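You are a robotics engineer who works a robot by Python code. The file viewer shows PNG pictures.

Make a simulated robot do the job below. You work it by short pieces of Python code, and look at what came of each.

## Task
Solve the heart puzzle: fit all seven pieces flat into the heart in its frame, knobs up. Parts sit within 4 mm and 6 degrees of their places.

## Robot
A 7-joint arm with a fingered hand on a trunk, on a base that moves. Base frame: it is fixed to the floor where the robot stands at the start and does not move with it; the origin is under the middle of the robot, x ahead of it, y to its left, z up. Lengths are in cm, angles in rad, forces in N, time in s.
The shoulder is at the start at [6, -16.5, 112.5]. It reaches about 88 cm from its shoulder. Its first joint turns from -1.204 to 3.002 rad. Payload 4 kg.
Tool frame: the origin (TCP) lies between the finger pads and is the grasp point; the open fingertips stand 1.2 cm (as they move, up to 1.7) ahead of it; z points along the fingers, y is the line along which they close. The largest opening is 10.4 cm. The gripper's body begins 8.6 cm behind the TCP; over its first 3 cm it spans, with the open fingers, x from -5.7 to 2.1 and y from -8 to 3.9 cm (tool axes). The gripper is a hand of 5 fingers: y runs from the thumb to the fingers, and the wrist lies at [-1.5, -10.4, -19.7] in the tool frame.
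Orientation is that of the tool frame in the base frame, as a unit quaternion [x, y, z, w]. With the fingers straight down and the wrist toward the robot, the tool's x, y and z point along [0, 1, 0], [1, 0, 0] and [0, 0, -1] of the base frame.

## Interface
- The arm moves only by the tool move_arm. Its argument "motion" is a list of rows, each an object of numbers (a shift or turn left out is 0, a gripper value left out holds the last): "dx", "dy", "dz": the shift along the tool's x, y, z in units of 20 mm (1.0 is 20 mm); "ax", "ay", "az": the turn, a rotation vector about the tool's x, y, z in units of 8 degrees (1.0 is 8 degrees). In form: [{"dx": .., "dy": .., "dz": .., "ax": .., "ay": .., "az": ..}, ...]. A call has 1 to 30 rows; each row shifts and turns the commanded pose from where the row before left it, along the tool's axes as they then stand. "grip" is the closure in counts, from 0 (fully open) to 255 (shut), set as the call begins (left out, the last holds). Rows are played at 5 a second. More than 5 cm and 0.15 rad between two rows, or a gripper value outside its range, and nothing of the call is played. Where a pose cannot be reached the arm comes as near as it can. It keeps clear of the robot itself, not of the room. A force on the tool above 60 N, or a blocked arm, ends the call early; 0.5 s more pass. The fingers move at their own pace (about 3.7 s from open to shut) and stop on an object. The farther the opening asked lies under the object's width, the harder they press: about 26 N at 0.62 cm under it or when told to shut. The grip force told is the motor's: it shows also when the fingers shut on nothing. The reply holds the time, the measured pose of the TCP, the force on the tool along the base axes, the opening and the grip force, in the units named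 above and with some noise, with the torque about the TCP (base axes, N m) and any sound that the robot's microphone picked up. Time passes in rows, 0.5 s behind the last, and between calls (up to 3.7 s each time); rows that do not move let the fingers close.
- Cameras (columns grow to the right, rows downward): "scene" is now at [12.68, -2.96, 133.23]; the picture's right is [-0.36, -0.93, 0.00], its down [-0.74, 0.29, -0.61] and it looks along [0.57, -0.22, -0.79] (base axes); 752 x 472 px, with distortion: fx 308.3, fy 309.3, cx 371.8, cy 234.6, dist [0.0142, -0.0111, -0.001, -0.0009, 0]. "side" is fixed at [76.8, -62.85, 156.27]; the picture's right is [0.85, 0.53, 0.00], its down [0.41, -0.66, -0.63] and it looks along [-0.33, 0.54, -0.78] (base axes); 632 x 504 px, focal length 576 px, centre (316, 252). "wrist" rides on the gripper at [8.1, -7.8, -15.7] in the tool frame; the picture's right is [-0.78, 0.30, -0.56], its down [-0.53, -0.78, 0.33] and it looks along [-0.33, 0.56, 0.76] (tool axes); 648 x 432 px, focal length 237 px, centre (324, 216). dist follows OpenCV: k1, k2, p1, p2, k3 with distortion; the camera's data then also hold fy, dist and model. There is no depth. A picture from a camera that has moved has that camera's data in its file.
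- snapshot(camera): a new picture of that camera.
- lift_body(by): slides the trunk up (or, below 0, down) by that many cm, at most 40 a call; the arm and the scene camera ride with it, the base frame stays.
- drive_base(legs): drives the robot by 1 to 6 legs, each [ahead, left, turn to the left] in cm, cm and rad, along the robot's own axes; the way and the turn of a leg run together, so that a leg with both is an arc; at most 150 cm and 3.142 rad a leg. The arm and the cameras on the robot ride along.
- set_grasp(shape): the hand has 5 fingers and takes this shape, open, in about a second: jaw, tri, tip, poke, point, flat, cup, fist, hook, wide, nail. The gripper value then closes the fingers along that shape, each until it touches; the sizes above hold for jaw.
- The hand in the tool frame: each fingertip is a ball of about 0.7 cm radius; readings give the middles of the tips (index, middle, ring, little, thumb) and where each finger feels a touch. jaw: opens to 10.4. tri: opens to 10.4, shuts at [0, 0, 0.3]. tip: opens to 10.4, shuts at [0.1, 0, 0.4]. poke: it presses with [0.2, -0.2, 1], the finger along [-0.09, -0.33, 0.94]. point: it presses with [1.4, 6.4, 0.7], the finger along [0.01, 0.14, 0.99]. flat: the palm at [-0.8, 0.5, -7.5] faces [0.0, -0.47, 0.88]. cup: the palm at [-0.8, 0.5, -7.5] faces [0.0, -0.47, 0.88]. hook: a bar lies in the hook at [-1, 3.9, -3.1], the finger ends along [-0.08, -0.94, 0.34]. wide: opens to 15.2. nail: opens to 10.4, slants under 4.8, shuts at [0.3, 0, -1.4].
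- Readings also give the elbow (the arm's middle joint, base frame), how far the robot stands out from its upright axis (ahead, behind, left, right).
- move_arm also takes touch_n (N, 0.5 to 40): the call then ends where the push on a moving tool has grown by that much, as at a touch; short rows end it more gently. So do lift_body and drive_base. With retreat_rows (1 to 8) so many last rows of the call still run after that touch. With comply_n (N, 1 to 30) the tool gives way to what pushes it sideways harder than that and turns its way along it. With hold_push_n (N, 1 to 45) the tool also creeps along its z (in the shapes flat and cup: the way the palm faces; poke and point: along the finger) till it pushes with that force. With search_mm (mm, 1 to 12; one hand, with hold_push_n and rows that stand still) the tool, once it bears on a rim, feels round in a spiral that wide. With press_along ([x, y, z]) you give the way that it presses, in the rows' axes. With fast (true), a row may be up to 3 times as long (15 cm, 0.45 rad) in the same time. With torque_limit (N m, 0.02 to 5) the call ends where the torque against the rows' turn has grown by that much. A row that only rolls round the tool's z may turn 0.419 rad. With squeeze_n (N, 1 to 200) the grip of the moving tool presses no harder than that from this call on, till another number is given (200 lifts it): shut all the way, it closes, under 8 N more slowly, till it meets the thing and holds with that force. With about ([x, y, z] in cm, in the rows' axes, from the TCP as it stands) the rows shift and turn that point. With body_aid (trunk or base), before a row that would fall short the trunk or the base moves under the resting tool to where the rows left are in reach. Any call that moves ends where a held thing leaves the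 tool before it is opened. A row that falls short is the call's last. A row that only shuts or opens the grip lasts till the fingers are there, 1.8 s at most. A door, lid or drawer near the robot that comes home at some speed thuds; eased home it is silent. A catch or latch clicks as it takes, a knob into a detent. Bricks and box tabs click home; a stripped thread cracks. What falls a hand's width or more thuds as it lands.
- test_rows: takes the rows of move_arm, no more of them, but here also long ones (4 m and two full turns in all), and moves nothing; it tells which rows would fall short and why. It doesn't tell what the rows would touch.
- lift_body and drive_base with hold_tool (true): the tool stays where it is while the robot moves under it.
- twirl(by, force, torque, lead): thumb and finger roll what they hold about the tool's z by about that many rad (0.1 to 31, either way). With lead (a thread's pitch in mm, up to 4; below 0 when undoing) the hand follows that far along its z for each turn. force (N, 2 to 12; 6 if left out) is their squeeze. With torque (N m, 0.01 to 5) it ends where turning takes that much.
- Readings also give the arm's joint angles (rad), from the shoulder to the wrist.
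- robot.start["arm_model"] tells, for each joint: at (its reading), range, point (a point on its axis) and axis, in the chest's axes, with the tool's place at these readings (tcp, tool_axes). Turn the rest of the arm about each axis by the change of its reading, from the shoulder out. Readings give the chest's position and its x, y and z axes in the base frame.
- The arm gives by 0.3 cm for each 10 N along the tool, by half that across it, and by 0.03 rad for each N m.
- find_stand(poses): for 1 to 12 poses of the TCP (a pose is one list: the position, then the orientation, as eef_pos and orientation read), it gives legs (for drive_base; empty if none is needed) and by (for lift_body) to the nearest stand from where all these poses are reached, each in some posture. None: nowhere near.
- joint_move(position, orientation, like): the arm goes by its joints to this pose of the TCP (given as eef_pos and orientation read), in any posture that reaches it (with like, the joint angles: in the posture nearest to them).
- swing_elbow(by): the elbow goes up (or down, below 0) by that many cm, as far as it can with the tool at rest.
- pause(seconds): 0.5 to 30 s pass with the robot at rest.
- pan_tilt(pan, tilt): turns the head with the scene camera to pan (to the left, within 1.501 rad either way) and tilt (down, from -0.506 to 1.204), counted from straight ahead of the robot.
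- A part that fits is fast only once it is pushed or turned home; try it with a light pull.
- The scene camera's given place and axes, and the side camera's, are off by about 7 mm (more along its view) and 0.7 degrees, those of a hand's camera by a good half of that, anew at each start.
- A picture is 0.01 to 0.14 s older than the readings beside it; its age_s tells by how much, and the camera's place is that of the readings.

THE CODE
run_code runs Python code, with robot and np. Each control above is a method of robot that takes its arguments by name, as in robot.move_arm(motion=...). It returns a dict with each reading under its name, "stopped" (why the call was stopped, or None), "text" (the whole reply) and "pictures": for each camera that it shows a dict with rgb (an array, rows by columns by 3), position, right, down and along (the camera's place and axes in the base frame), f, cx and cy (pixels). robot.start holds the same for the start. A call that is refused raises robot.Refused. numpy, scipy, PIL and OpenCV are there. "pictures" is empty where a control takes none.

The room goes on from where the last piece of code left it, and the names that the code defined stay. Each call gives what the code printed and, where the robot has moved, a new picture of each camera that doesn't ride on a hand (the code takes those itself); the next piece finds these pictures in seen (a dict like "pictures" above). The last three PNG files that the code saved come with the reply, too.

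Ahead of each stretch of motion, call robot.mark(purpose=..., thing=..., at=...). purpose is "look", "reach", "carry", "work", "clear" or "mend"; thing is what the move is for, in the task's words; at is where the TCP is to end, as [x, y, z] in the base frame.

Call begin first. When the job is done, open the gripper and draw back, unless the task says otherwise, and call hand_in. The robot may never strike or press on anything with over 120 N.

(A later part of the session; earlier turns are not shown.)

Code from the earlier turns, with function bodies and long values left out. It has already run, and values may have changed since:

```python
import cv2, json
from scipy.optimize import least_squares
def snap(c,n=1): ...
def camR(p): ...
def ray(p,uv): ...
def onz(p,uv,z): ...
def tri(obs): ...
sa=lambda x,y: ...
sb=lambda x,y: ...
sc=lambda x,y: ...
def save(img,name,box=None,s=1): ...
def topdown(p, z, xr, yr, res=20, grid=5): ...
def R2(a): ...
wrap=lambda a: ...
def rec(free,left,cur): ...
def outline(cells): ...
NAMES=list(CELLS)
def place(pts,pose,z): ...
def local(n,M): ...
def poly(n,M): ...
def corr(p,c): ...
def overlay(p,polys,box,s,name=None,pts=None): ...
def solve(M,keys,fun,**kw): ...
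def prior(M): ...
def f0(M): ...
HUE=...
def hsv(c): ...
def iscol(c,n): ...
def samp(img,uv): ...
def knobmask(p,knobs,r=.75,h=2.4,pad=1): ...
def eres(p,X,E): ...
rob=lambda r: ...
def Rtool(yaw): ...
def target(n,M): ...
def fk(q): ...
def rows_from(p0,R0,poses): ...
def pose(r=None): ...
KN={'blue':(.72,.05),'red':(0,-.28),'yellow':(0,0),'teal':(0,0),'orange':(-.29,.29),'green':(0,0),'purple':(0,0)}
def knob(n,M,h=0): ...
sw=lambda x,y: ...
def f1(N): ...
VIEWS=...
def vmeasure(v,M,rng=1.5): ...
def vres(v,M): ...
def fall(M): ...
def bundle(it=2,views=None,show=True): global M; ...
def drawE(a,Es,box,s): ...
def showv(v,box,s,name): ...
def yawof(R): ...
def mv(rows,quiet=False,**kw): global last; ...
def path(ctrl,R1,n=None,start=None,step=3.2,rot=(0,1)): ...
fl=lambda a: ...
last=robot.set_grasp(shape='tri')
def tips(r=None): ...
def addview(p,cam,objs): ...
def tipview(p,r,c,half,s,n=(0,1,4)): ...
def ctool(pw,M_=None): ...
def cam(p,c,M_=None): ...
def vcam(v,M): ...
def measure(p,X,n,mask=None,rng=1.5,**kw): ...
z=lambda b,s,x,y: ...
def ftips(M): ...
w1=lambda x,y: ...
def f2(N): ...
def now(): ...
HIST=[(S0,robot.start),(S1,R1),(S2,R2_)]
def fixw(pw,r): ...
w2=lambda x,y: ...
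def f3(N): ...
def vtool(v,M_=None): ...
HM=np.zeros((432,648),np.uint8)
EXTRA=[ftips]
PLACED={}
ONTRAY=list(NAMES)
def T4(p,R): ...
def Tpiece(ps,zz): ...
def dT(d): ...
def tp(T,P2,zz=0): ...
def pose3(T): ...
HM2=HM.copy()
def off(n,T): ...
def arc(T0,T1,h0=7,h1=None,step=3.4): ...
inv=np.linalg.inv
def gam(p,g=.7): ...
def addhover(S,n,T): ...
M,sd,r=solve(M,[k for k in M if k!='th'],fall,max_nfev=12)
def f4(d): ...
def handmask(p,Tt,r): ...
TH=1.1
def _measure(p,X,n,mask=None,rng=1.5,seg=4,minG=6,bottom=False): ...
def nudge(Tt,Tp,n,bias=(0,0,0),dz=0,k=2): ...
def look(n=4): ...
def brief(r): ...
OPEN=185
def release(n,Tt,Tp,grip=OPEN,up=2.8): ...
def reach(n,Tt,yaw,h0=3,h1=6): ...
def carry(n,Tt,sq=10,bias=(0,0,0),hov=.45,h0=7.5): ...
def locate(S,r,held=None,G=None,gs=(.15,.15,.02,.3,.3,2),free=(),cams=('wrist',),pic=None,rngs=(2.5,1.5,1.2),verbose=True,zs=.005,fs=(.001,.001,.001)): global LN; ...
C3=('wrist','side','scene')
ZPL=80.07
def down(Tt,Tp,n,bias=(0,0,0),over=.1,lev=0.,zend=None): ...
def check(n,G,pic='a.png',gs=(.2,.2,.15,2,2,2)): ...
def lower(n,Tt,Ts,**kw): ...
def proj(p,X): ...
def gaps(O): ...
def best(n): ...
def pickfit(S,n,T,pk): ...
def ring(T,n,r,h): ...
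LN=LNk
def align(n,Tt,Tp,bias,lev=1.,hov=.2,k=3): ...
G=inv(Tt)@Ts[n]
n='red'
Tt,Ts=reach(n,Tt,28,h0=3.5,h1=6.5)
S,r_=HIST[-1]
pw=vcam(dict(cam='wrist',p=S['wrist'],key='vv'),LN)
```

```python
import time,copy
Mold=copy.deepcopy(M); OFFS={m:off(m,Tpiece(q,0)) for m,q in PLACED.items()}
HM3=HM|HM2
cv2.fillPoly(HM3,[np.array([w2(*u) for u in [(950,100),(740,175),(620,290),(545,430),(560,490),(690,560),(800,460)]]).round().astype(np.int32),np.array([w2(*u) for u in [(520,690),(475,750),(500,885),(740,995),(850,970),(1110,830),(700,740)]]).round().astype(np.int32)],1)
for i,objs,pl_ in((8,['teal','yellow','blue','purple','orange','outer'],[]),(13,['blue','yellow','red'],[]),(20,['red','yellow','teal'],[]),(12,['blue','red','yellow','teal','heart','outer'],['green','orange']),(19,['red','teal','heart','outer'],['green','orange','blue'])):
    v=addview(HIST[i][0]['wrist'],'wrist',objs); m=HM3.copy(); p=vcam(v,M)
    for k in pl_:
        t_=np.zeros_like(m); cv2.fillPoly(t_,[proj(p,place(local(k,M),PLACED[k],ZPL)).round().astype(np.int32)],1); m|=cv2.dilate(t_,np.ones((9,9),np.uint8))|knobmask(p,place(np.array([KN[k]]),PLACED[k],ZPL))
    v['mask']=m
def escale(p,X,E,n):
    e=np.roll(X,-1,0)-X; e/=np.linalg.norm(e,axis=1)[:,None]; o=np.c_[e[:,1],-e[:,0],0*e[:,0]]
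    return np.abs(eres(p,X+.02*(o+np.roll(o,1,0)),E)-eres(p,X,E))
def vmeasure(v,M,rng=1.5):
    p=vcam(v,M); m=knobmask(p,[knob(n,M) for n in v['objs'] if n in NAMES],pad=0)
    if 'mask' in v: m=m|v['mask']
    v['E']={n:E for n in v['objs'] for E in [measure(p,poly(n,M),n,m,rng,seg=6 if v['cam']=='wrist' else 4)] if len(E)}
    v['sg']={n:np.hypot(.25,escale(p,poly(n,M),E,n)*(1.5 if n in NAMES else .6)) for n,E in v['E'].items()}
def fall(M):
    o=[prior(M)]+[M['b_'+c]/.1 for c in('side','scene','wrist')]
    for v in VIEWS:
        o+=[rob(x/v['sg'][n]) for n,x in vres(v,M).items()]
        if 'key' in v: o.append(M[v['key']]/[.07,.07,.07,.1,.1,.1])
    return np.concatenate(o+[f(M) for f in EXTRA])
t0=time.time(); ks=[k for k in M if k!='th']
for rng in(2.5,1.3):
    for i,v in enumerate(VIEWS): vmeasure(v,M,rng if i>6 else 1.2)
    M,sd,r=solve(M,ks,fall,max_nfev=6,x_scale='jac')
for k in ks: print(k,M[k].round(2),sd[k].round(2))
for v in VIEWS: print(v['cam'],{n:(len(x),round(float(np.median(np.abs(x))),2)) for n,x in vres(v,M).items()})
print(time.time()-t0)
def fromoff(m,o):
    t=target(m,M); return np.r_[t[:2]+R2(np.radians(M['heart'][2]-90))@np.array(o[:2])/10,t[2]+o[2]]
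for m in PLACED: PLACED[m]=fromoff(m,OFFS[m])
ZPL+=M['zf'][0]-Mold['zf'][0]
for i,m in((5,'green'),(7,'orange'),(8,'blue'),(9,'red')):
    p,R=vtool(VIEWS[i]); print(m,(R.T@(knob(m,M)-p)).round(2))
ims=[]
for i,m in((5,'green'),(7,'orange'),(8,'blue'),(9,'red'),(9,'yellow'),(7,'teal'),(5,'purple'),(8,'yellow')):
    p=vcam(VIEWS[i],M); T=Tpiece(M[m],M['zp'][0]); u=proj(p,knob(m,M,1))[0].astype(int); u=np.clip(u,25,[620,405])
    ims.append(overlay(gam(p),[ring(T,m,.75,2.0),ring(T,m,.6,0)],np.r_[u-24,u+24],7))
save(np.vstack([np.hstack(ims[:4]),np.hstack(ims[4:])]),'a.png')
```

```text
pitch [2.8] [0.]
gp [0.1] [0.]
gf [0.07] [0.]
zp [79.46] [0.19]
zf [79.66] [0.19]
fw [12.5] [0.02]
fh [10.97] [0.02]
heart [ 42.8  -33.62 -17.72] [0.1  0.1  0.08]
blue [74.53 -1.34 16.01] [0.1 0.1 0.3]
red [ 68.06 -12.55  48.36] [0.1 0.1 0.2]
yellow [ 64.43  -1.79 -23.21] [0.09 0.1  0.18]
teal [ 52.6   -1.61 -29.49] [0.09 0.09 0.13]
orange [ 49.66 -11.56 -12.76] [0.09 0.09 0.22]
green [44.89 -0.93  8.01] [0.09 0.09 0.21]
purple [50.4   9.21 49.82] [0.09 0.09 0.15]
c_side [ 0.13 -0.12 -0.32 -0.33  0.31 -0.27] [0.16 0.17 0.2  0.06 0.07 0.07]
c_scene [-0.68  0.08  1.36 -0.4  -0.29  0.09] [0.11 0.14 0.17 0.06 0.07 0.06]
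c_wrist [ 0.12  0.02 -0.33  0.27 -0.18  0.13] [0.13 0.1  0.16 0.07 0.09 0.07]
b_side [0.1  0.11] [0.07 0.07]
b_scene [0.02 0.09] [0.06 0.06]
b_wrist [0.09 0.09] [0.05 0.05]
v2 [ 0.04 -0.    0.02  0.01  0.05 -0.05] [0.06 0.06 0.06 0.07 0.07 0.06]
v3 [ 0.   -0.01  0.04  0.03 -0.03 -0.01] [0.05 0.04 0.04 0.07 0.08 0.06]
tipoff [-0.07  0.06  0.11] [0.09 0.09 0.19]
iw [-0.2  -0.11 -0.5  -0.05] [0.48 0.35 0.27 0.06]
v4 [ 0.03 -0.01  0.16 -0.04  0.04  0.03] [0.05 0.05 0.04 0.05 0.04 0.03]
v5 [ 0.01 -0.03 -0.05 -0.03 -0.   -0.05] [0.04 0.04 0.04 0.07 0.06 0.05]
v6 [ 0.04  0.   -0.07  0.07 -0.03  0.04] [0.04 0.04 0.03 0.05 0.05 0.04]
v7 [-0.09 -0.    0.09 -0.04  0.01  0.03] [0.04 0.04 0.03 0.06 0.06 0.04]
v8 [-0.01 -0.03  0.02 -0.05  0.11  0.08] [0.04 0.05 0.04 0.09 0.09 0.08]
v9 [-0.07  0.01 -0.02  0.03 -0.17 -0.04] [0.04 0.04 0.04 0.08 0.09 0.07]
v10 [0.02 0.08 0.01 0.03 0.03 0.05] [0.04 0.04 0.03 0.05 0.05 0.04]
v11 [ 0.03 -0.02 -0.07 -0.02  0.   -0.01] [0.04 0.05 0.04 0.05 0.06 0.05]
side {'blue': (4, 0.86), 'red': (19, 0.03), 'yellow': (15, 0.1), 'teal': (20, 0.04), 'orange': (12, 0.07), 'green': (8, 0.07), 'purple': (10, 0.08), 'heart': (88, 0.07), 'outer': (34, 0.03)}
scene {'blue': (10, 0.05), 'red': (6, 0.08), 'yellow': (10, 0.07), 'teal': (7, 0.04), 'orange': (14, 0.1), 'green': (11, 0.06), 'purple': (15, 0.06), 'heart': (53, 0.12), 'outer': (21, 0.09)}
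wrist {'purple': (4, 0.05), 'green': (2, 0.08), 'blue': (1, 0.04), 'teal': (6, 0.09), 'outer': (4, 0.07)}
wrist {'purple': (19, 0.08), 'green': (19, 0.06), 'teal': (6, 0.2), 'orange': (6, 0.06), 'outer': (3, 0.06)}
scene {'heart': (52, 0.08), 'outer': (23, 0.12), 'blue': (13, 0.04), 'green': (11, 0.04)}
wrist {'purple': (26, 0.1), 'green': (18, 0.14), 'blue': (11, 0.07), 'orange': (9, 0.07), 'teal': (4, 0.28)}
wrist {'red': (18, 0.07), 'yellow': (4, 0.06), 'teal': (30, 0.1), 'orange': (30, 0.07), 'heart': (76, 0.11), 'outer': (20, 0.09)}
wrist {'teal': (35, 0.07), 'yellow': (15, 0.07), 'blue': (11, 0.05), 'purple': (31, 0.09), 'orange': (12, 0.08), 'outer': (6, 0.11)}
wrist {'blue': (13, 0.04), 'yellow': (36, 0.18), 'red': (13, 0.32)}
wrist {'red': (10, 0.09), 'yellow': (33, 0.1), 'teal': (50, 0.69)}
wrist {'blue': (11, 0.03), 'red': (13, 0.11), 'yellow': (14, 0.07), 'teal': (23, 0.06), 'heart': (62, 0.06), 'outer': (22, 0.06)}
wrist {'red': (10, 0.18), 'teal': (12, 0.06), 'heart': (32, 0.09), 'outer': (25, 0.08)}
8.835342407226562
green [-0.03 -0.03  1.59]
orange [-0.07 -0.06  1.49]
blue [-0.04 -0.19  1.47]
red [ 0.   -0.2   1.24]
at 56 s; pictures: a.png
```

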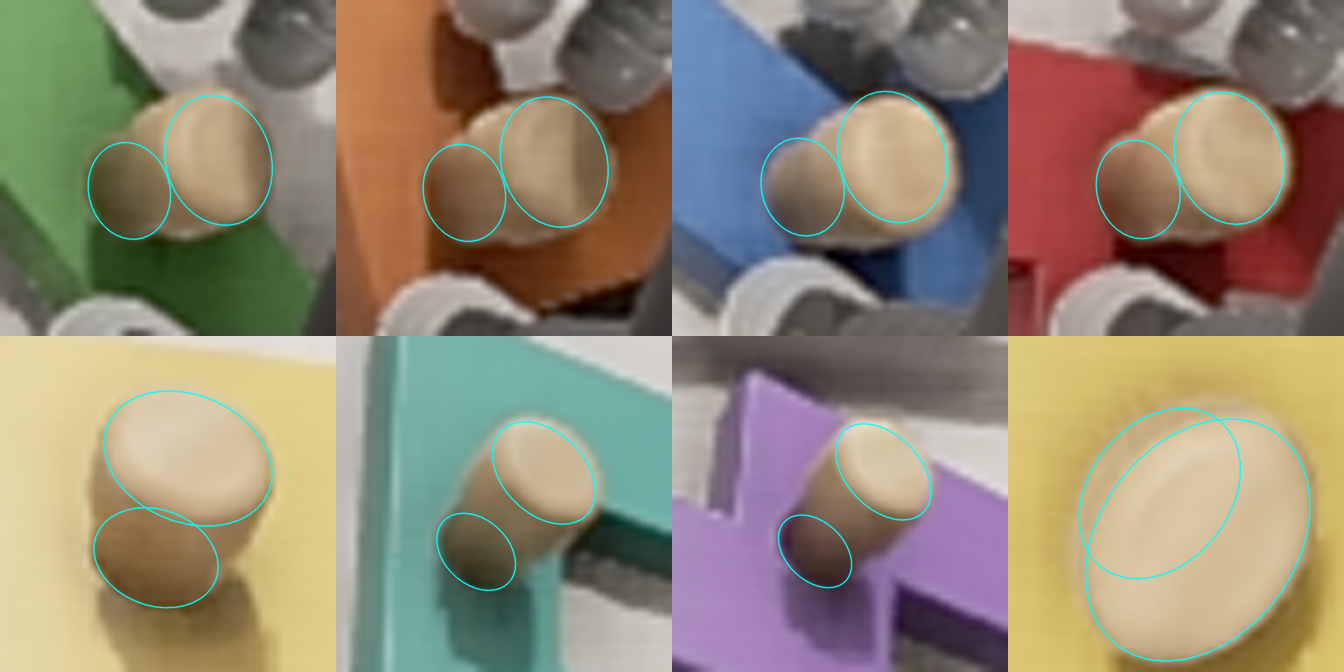

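```python
KN['blue']=(.84,0)
def colmask(p,n):
    h=cv2.cvtColor(np.clip(p['rgb']/255,0,1).astype(np.float32),cv2.COLOR_RGB2HSV); lo,hi=HUE[n]
    if n=='yellow': lo=43
    if n=='orange': hi=28
    H=h[...,0]; return ((((H>=lo)&(H<=hi))|((H+360>=lo)&(H+360<=hi)))&(h[...,1]>{'red':.35,'orange':.5}.get(n,.27))&(h[...,2]>.1)).astype(np.uint8)
def coarse(S,r,n,G):
    Tt,Ts=locate(S,r,n,G,gs=(.001,)*6,cams=C3,verbose=False,rngs=(2.5,1.5))
    C={'wrist':vcam(dict(cam='wrist',p=S['wrist'],key='vv'),LN),'side':cam(S['side'],'side'),'scene':corr(cam(S['scene'],'scene'),LN['vs'])}
    T0=Tt@G; L=local(n,M); D={}; K=4
    for c,p in C.items():
        U=proj(p,tp(T0,L)); pad=16 if c=='wrist' else 9; b=np.r_[U.min(0)-pad,U.max(0)+pad].astype(int)
        occ=(cv2.dilate(HM2,np.ones((3,3),np.uint8)) if c=='wrist' else handmask(p,Tt,r))|knobmask(p,[tp(T,np.array([KN[m]]))[0] for m,T in Ts.items()],h=2.1,pad=1)
        D[c]=(b,colmask(p,n)[b[1]:b[3],b[0]:b[2]].astype(np.float32),1-occ[b[1]:b[3],b[0]:b[2]].astype(np.float32))
    piv=dT(np.r_[KN[n],.9,0,0,0])
    def f(d,sig):
        T=T0@piv@dT(d)@inv(piv); o=[d/[.15,.15,.2,4,4,4]*.7]
        for c,p in C.items():
            b,obs,w=D[c]; im=np.zeros((obs.shape[0]*K,obs.shape[1]*K),np.uint8)
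            A,B_=[np.round(((proj(p,tp(T,L,h))-b[:2]+.5)*K-.5)*16).astype(np.int32) for h in(0,-TH)]
            cv2.fillPoly(im,[A],255,8,4)
            for i in range(len(L)): cv2.fillConvexPoly(im,np.array([A[i-1],A[i],B_[i],B_[i-1]]),255,8,4)
            e=(cv2.resize(im,obs.shape[::-1],interpolation=cv2.INTER_AREA)/255-obs)*w
            o.append(cv2.GaussianBlur(e,(0,0),sig).ravel())
        return np.concatenate(o)
    st=np.array([.04,.04,.06,1,1,.7]); d=np.zeros(6)
    for sig in(2.5,1.2):
        d=least_squares(lambda d:f(d,sig),d,jac=lambda d:np.array([(f(d+e,sig)-f(d-e,sig))/(2*e.sum()) for e in np.diag(st)]).T,x_scale=st*10,max_nfev=15).x
    print('coarse',d.round(2)); return G@piv@dT(d)@inv(piv)
def grasp(n,Tt,sq=6,aim=(0,-.03,1.36)):
    e=(inv(Tt)@np.r_[knob(n,M),1])[:3]-aim; print('centring by',e.round(2))
    if np.abs(e).max()<.07: e*=0
    G0=inv(Tt@dT(np.r_[e,0,0,0]))@Tpiece(M[n],M['zp'][0])
    mv([dict(zip(('dx','dy','dz'),map(float,e/2)))]+[{}]*5,grip=255,squeeze_n=sq); S=look()
    G=coarse(S,last,n,G0)
    Tt,Ts=locate(S,last,n,G,gs=(.15,.15,.15,2,2,2),cams=C3,pic='a.png',rngs=(2,1.3,1))
    G=inv(Tt)@Ts[n]; print('in hand',(G@np.r_[KN[n],0,1])[:3].round(2),'turned %.2f'%wrap(pose3(Ts[n])[2]-M[n][2]))
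    return S,Tt,Ts
Tt=T4(*vtool(VIEWS[9]))
S,Tt,Ts=grasp('red',Tt,aim=(.03,-.03,1.33))
```

```text
centring by [-0.03 -0.17 -0.09]
{'time_s': 57.7, 'eef_pos': [67.87, -12.97, 80.82], 'ft_force': [0.0, -0.5, 0.4], 'mean force': [0.2, -0.09, 0.0], 'wrist_torque': [0.0, 0.0, 0.03], 'gripper_width': 0.64, 'grasp_force': 3.9, 'touch': [[0.46, 0.57, 0.46], [-0.69, 0.73, 0.17], None, None, [0.0, -0.9, 0.31]], 'joint angles': [1.456, 0.674, -1.765, 1.323, 1.374, -0.66, 0.274]} tips [[0.83, 0.76, 0.42], [-0.94, 1.07, 0.39], [0.06, -1.27, 0.26]] yaw 27.99
coarse [ 0.15 -0.12  0.13 -0.58  2.18  1.9 ]
{'wr:yellow': (50, 0.08), 'wr:teal': (55, 0.39), 'wr:red': (27, 0.15), 'wr:bot': (18, 0.23), 'si:green': (18, 0.17), 'si:orange': (14, 0.16), 'si:blue': (20, 0.1), 'si:heart': (69, 0.09), 'si:outer': (34, 0.03), 'si:bot': (5, 0.08), 'sc:green': (12, 0.33), 'sc:orange': (6, 0.17), 'sc:blue': (17, 0.11), 'sc:heart': (38, 0.11), 'sc:outer': (22, 0.08), 'sc:bot': (2, 0.21)}
tool [ 67.98 -12.84  80.66] yaw 28.19 eef [67.87, -12.97, 80.82] vv [-0.01 -0.06  0.04  0.22 -0.27  0.05] dz [0.] df [-0.  0. -0.]
g [ 0.    0.05 -0.07 -1.08 -1.84 -0.37] +- [0.01 0.01 0.02 0.35 0.35 0.19] z 79.39 tilt [1.31 0.82] bottom off [-275.88  233.76   67.66]
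in hand [-0.1  -0.06  1.26] turned 1.59
at 58 s; pictures: scene, side, a.png
```

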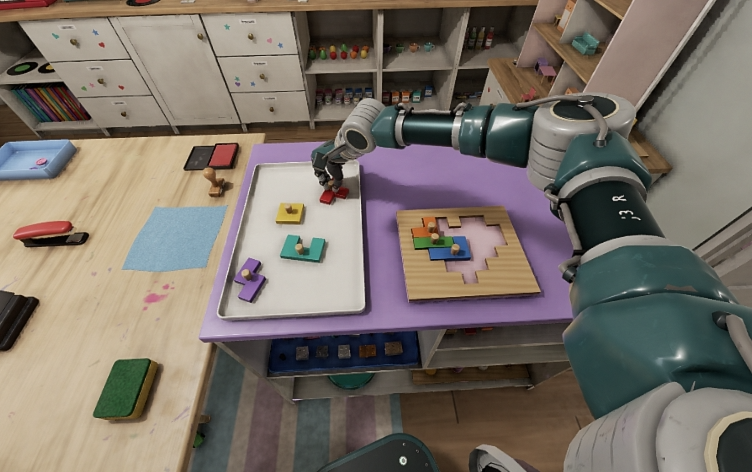

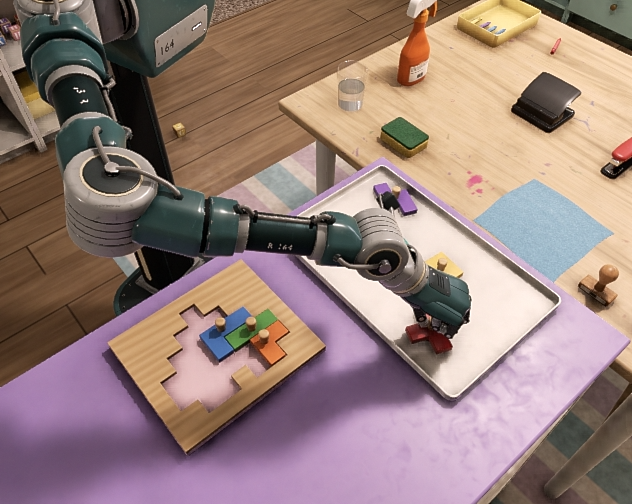

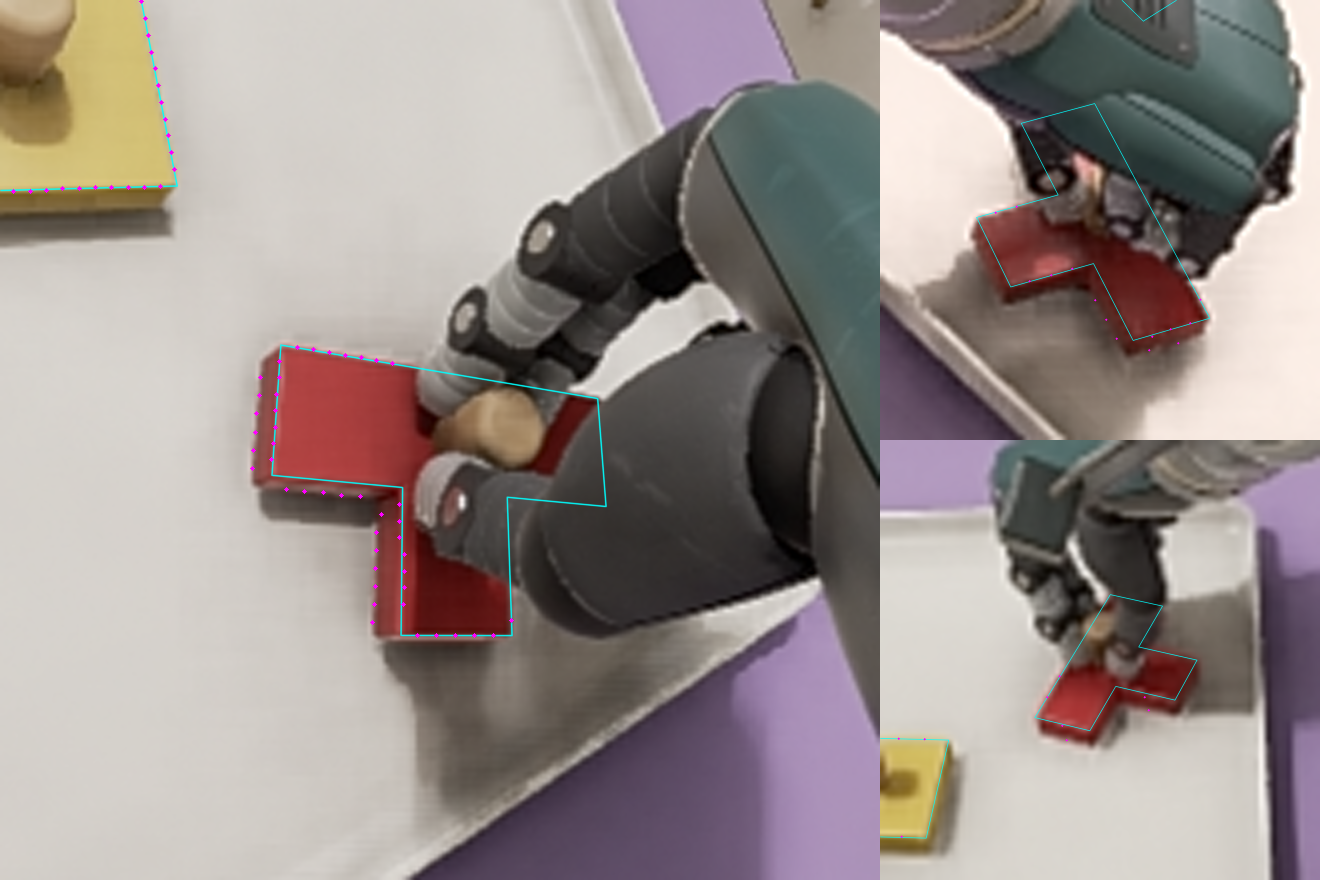

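```python
def carry(n,Tt,Ts,bias=(0,0,0),hov=.4,h0=7.5):
    G=inv(Tt)@Ts[n]; Tb=Ts[n]@dT(np.r_[0,0,-TH,0,0,0])
    Tg=Tpiece(fromoff(n,bias),ZPL+hov)@inv(Tpiece(pose3(Tb),Tb[2,3]))@Tt
    rows=arc(Tt,Tg,h0); t=robot.test_rows(motion=rows); assert 'every row' in t['text'],t['text']
    print('other knobs in tool',{m:(inv(Tg)@np.r_[place(np.array([KN[m]]),q,ZPL)[0],1])[:2].round(1).tolist() for m,q in PLACED.items()})
    ONTRAY.remove(n)
    robot.mark(purpose='carry',thing=n+' puzzle piece',at=fl(Tg[:3,3]-[0,0,TH+hov]))
    mv(rows); S=look(); G=coarse(S,last,n,G)
    Tt,Ts=locate(S,last,n,G,gs=(.2,.2,.2,2,2,2),free=list(PLACED),cams=C3,pic='b.png',rngs=(2,1.3,1,1))
    for m in PLACED: PLACED[m]=pose3(Ts[m])
    for m in list(PLACED)+[n]: print(m,off(m,Ts[m]))
    print('in hand',(inv(Tt)@Ts[n]@np.r_[KN[n],0,1])[:3].round(2))
    return S,Tt,Ts
B=best(n)
S,Tt,Ts=carry(n,Tt,Ts,B,h0=8)
```

```text
plan {'red': [0.0, -0.3, -0.0], 'yellow': [-0.2, -0.0, 0.1], 'teal': [0.3, -0.2, -0.2], 'purple': [-0.0, -0.0, -0.1]} gaps {('frame', (1, 0)): 1.5, ('frame', (0, -1)): 1.2, ('blue', (0, 1)): 0.9, ('frame', (-1, 0)): 1.5, ('yellow', (0, 1)): 2.0}
other knobs in tool {'green': [7.3, 3.3], 'orange': [8.6, 6.1], 'blue': [2.9, 2.0]}
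{'time_s': 62.2, 'eef_pos': [37.04, -31.62, 83.12], 'ft_force': [0.2, 0.1, -0.5], 'wrist_torque': [0.0, 0.04, 0.03], 'gripper_width': 0.7, 'grasp_force': 5.9, 'touch': [[0.49, 0.62, 0.51], [-0.72, 0.66, 0.19], None, None, [0.02, -0.92, 0.18]], 'joint angles': [1.424, 1.518, -1.871, 2.463, 0.552, -1.429, 1.831]} tips [[0.83, 0.76, 0.42], [-0.91, 1.07, 0.37], [0.06, -1.27, 0.26]] yaw -39.95
coarse [-0.02  0.04 -0.09 -1.08 -1.18 -0.52]
{'wr:green': (42, 0.07), 'wr:orange': (29, 0.07), 'wr:blue': (33, 0.27), 'wr:red': (22, 0.27), 'wr:heart': (84, 0.14), 'wr:outer': (48, 0.12), 'wr:bot': (18, 0.12), 'si:green': (18, 0.2), 'si:orange': (14, 0.15), 'si:blue': (21, 0.1), 'si:red': (12, 0.15), 'si:heart': (54, 0.14), 'si:outer': (30, 0.04), 'si:bot': (5, 0.57), 'sc:green': (11, 0.27), 'sc:orange': (4, 0.4), 'sc:blue': (7, 0.17), 'sc:red': (4, 0.54), 'sc:heart': (13, 0.13), 'sc:outer': (18, 0.09), 'sc:bot': (4, 0.44)}
tool [ 37.06 -31.73  83.08] yaw -39.92 eef [37.04, -31.62, 83.12] vv [ 0.05 -0.05 -0.03  0.01 -0.   -0.02] dz [-0.004] df [-0. -0.  0.]
g [ 0.01 -0.04  0.16 -0.1  -0.02 -0.55] +- [0.01 0.01 0.02 0.51 0.32 0.18] z 81.87 tilt [2.54 0.22] bottom off [ 0.45 -2.98 -1.48]
green [-0.4   0.02 -0.73]
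orange [ 1.15 -0.14 -0.13]
blue [-0.66 -0.77 -0.8 ]
red [ 0.26 -2.53 -1.48]
in hand [-0.11 -0.07  1.19]
at 62 s; pictures: scene, side, b.png
```

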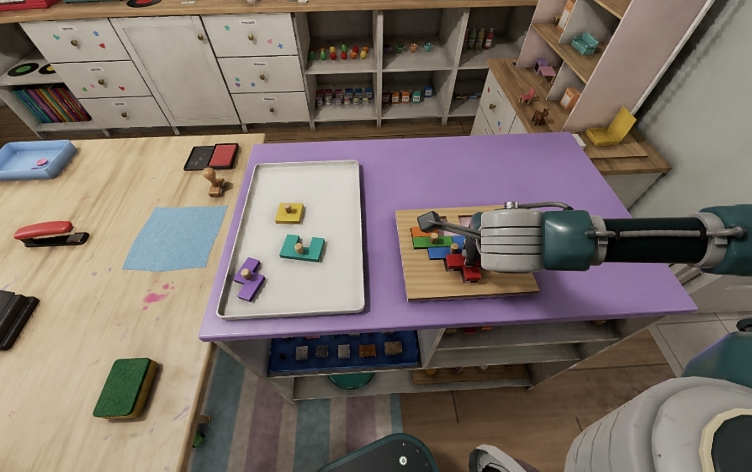

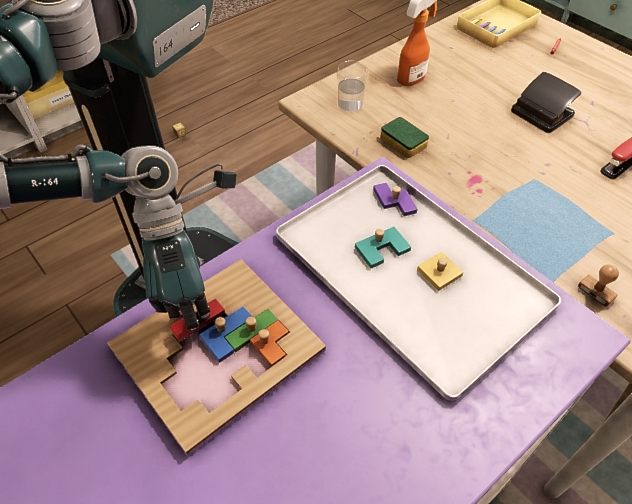

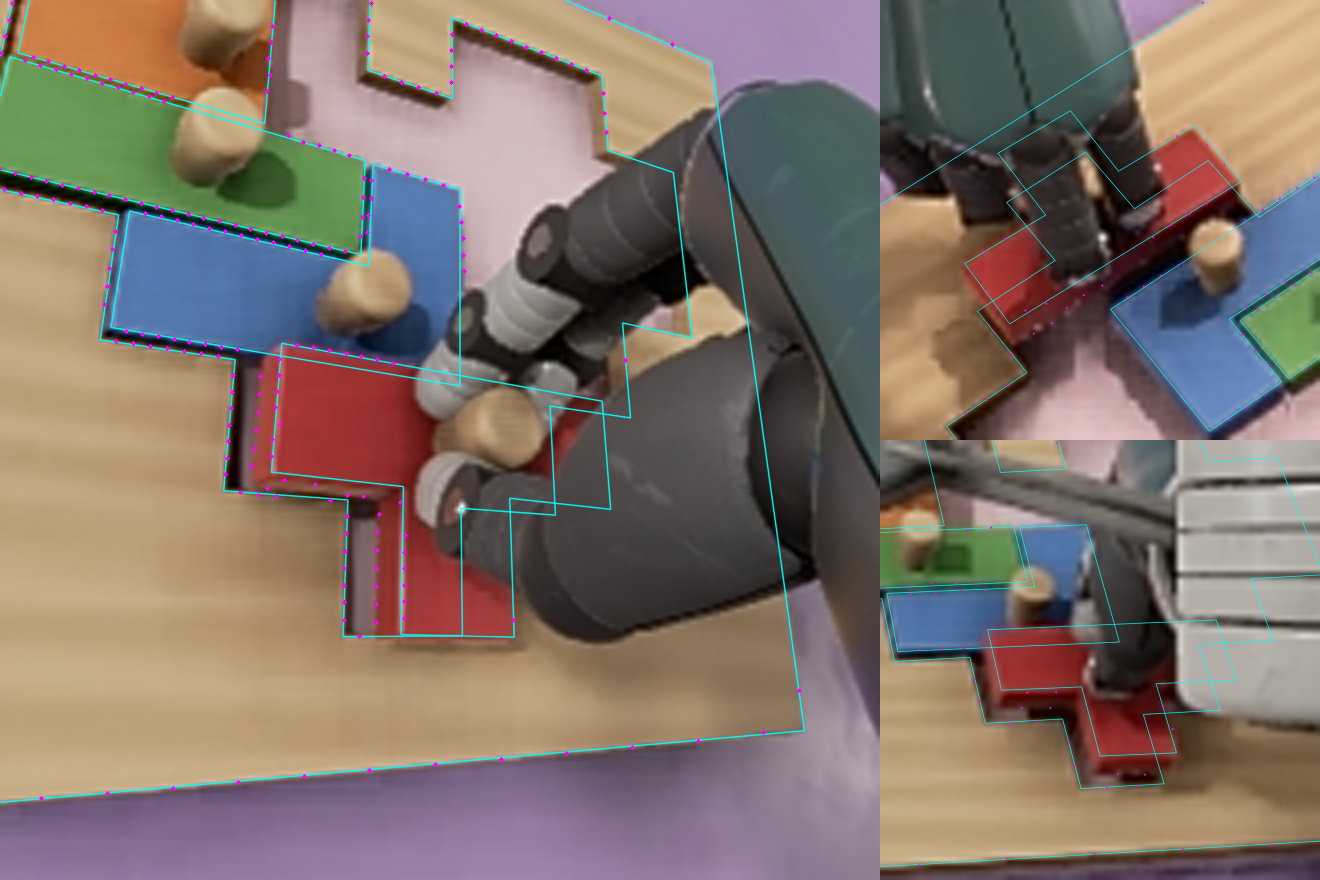

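```python
B=best(n)
S,Tt,Ts=align(n,Tt,Ts[n],B,lev=.5,hov=.1,k=3)
```

```text
plan {'red': [0.0, -0.3, -0.1], 'yellow': [-0.2, 0.0, 0.0], 'teal': [0.5, -0.2, 0.1], 'purple': [0.0, -0.0, -0.0]} gaps {('frame', (1, 0)): 1.5, ('frame', (0, -1)): 1.1, ('blue', (0, 1)): 0.8, ('frame', (-1, 0)): 1.5, ('yellow', (0, 1)): 2.1}
aim [ 37.28 -31.78  82.49] -38.53
{'time_s': 63.0, 'eef_pos': [37.32, -31.63, 82.61], 'ft_force': [0.1, 0.6, 0.4], 'wrist_torque': [-0.03, -0.03, 0.02], 'gripper_width': 0.7, 'grasp_force': 5.7, 'touch': [[0.54, 0.65, 0.53], [-0.7, 0.57, 0.17], None, None, [-0.02, -0.91, 0.25]], 'joint angles': [1.405, 1.527, -1.883, 2.456, 0.504, -1.386, 1.827]} tips [[0.83, 0.76, 0.42], [-0.91, 1.07, 0.37], [0.06, -1.27, 0.26]] yaw -38.42
{'wr:green': (41, 0.08), 'wr:orange': (29, 0.07), 'wr:blue': (32, 0.24), 'wr:red': (28, 0.17), 'wr:heart': (79, 0.13), 'wr:outer': (51, 0.09), 'wr:bot': (15, 0.14), 'si:green': (19, 0.19), 'si:orange': (14, 0.16), 'si:blue': (15, 0.1), 'si:red': (8, 0.22), 'si:heart': (52, 0.13), 'si:outer': (30, 0.04), 'si:bot': (4, 0.13), 'sc:green': (8, 0.21), 'sc:orange': (3, 0.5), 'sc:blue': (6, 0.2), 'sc:red': (2, 0.12), 'sc:heart': (8, 0.13), 'sc:outer': (18, 0.11), 'sc:bot': (4, 0.35)}
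tool [ 37.3  -31.8   82.48] yaw -38.43 eef [37.32, -31.63, 82.61] vv [ 0.06  0.    0.07 -0.06 -0.   -0.05] dz [-0.007] df [-0. -0.  0.]
g [ 0.01  0.03 -0.01  1.54 -0.69  0.41] +- [0.01 0.01 0.02 0.43 0.27 0.16] z 81.26 tilt [0.3 1.3] bottom off [0.44 0.48 0.41]
green [-0.46  0.02 -0.72]
orange [ 1.   -0.19 -0.2 ]
blue [-0.77 -0.75 -0.73]
red [0.19 0.46 0.41]
at 63 s; pictures: scene, side, a.png
```

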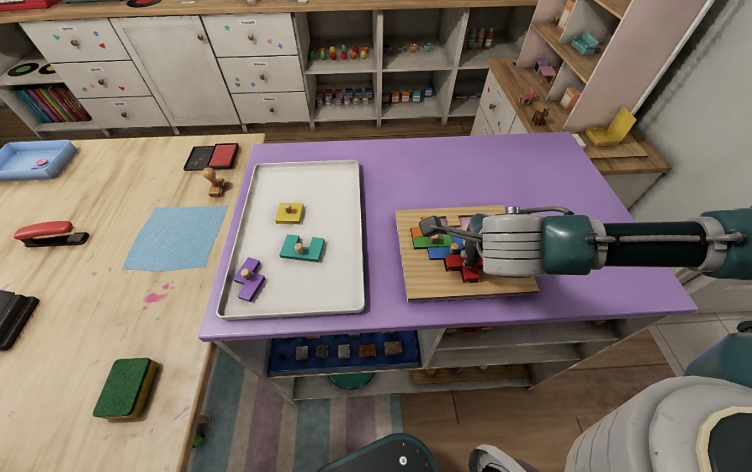

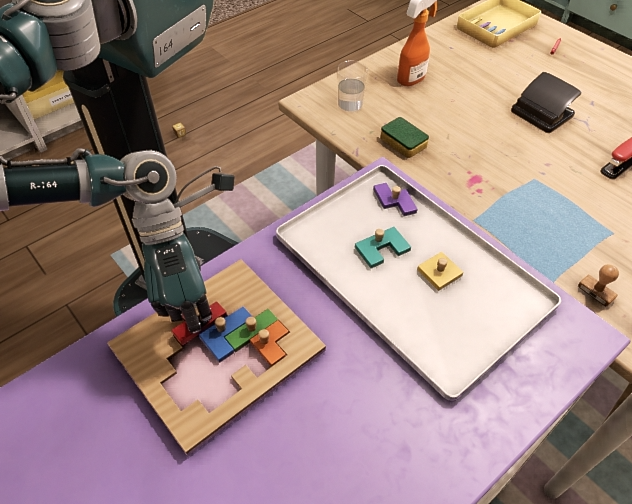

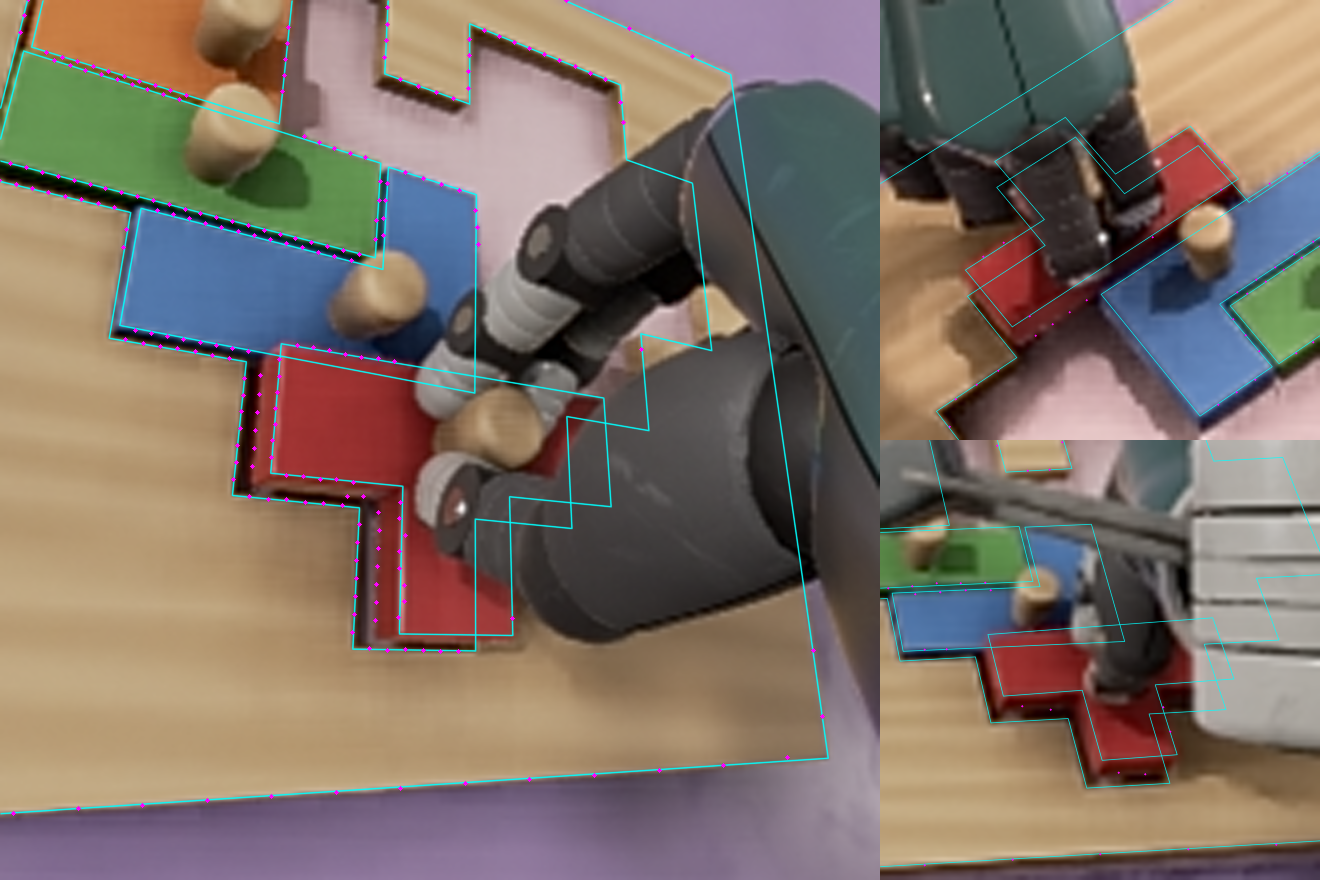

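```python
def lower(n,Tt,Ts,tn=4,**kw):
    G=inv(Tt)@Ts[n]; rows,Te=down(Tt,Ts[n],n,**kw); print('aim',Te[:3,3].round(2),'%.2f'%yawof(Te))
    mv(rows,touch_n=tn); return check(n,G)
S,Tt,Ts=lower(n,Tt,Ts,bias=(0.15,-0.1,0.1),over=.05)
```

```text
aim [ 37.26 -31.76  81.25] -38.75
{'time_s': 64.9, 'eef_pos': [37.14, -31.7, 81.36], 'ft_force': [0.4, -0.9, 0.9], 'wrist_torque': [0.02, 0.06, 0.0], 'gripper_width': 0.6, 'grasp_force': 4.0, 'touch': [[0.45, 0.48, 0.15], [-0.74, 0.82, 0.39], None, None, [0.14, -1.14, 0.72]], 'joint angles': [1.379, 1.51, -1.899, 2.44, 0.473, -1.377, 1.862]} tips [[0.83, 0.76, 0.42], [-0.83, 1.13, 0.41], [-0.07, -1.33, 0.32]] yaw -38.93
{'wr:green': (42, 0.09), 'wr:orange': (29, 0.08), 'wr:blue': (38, 0.19), 'wr:red': (24, 0.11), 'wr:heart': (59, 0.08), 'wr:outer': (50, 0.1), 'wr:bot': (6, 1.56), 'si:green': (18, 0.19), 'si:orange': (14, 0.17), 'si:blue': (16, 0.26), 'si:red': (8, 0.08), 'si:heart': (52, 0.13), 'si:outer': (30, 0.04), 'sc:green': (8, 0.31), 'sc:orange': (2, 0.21), 'sc:blue': (7, 0.18), 'sc:red': (4, 0.52), 'sc:heart': (10, 0.11), 'sc:outer': (20, 0.12)}
tool [ 37.25 -31.76  81.34] yaw -38.95 eef [37.14, -31.7, 81.36] vv [-0.04 -0.14 -0.06 -0.01  0.09 -0.01] dz [-0.008] df [ 0. -0.  0.]
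g [0.01 0.06 0.   2.14 0.44 0.89] +- [0.01 0.01 0.02 0.55 0.37 0.2 ] z 80.13 tilt [-1.83  1.42] bottom off [0.14 0.88 0.8 ]
green [-0.73  0.04 -0.64]
orange [ 1.02 -0.2  -0.16]
blue [-1.16 -0.13  0.26]
red [-0.02  0.47  0.8 ]
at 65 s; pictures: scene, side, a.png
```

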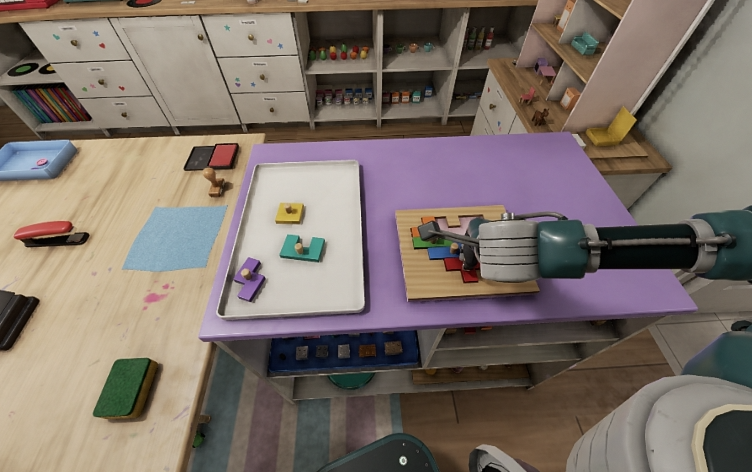

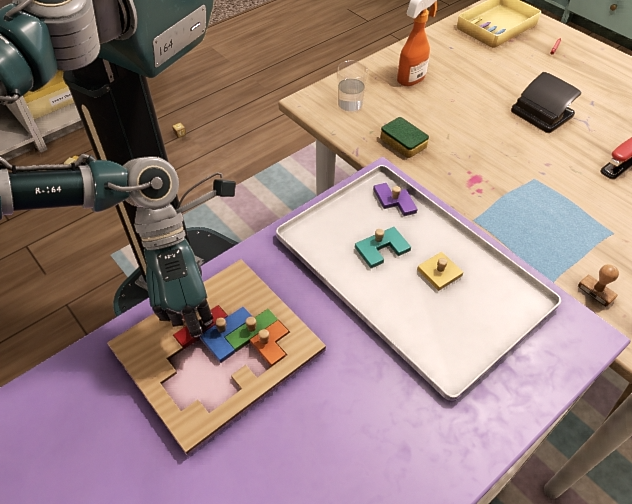

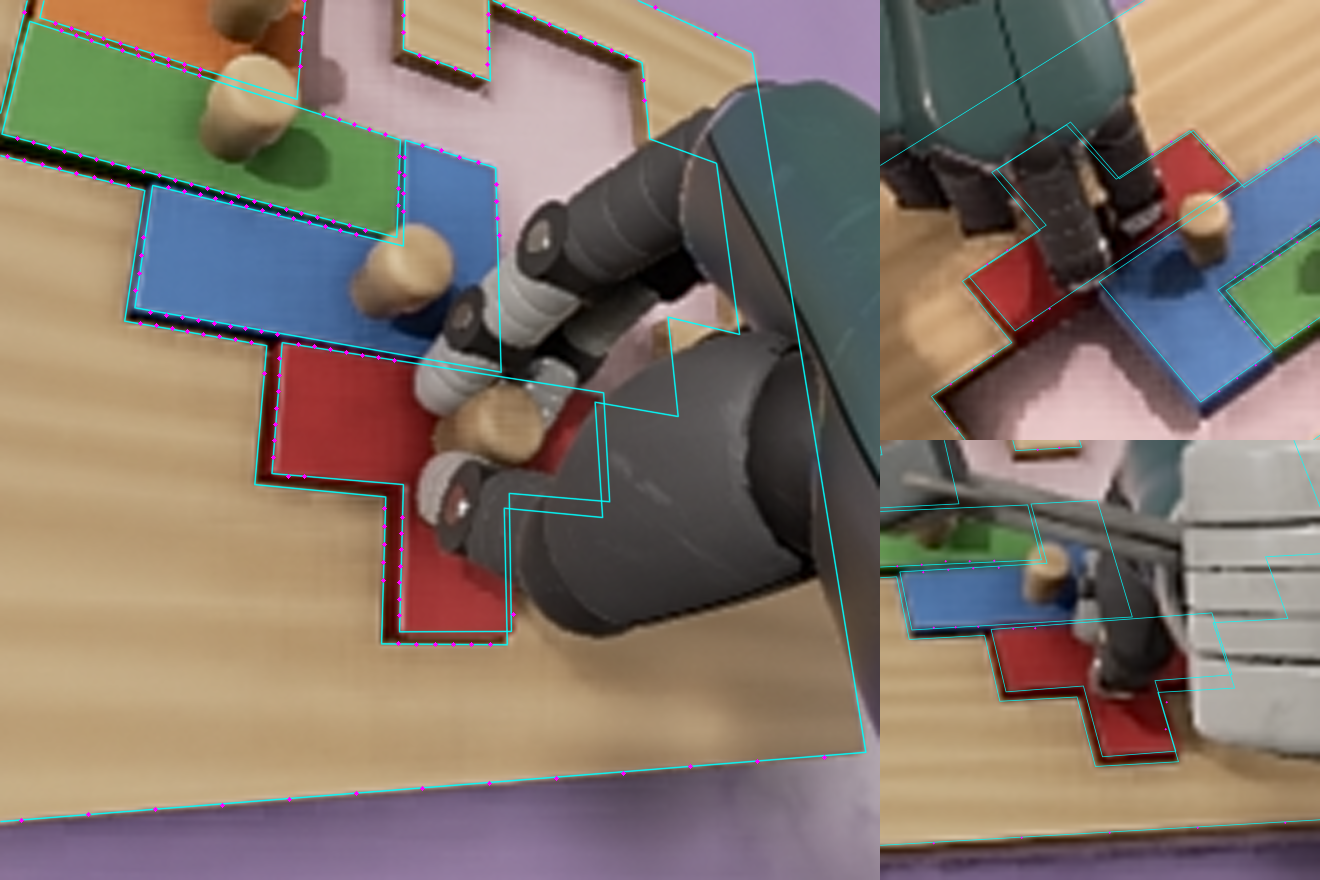

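```python
HG=1.36
def reach(n,Tt,yaw,h0=3,h1=6):
    Tg=T4(knob(n,M,HG),Rtool(yaw)); rows=arc(Tt,Tg,h0,h1); t=robot.test_rows(motion=rows)
    assert 'every row' in t['text'],t['text']
    robot.mark(purpose='reach',thing=n+' puzzle piece',at=fl(Tg[:3,3]))
    mv(rows,grip=OPEN); S=look()
    Tt,Ts=locate(S,last,free=list(PLACED),cams=C3,pic='b.png',rngs=(2.5,2,1.2,1)); e=inv(Tt)@np.r_[knob(n,M),1]; print('knob base in tool',e[:3].round(2))
    for m in PLACED: print(m,off(m,Ts[m]))
    return Tt,Ts
OPEN=195; HG=1.42
Tt=release('red',Tt,Ts['red'],grip=OPEN)
n='teal'; Tt,Ts=reach(n,Tt,-5,h0=3.5,h1=6.5)
```

```text
{'time_s': 67.1, 'eef_pos': [37.31, -31.73, 84.19], 'ft_force': [-0.9, 0.0, 0.9], 'wrist_torque': [-0.01, -0.01, -0.01], 'gripper_width': 2.21, 'grasp_force': 0.0, 'joint angles': [1.424, 1.545, -1.836, 2.475, 0.564, -1.415, 1.798]} tips [[0.8, 1.9, 0.4], [-0.74, 1.9, 0.42], [0.06, -2.06, 0.22]] yaw -38.93
placed green [-0.76  0.09 -0.65]
placed orange [ 1.06 -0.09 -0.16]
placed blue [-0.79 -0.11  0.33]
placed red [-0.03  0.27  0.58]
{'time_s': 71.0, 'eef_pos': [52.41, -1.32, 80.94], 'ft_force': [-0.3, 0.0, -0.3], 'wrist_torque': [0.0, 0.01, 0.04], 'gripper_width': 2.27, 'grasp_force': 0.1, 'joint angles': [1.459, 0.534, -1.833, 1.948, 0.684, -1.351, 1.703]} tips [[0.8, 1.9, 0.4], [-0.74, 1.9, 0.42], [0.01, -2.06, 0.34]] yaw -4.78
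{'wr:yellow': (24, 0.06), 'wr:teal': (25, 0.16), 'wr:purple': (66, 0.25), 'wr:outer': (1, 0.56), 'si:green': (18, 0.07), 'si:orange': (14, 0.05), 'si:blue': (20, 0.11), 'si:red': (20, 0.13), 'si:heart': (52, 0.12), 'si:outer': (34, 0.06), 'sc:green': (11, 0.23), 'sc:orange': (6, 0.26), 'sc:blue': (15, 0.17), 'sc:red': (9, 0.14), 'sc:heart': (29, 0.09), 'sc:outer': (23, 0.07)}
tool [52.45 -1.4  80.89] yaw -4.86 eef [52.41, -1.32, 80.94] vv [ 0.12 -0.06 -0.04 -0.16 -0.23  0.05] dz [0.001] df [-0. -0.  0.]
knob base in tool [-0.2   0.17  1.44]
green [ 0.09  0.08 -0.19]
orange [ 1.36  0.16 -0.17]
blue [-0.41 -0.02  0.51]
red [0.99 0.22 0.78]
at 71 s; pictures: scene, side, a.png, b.png
```

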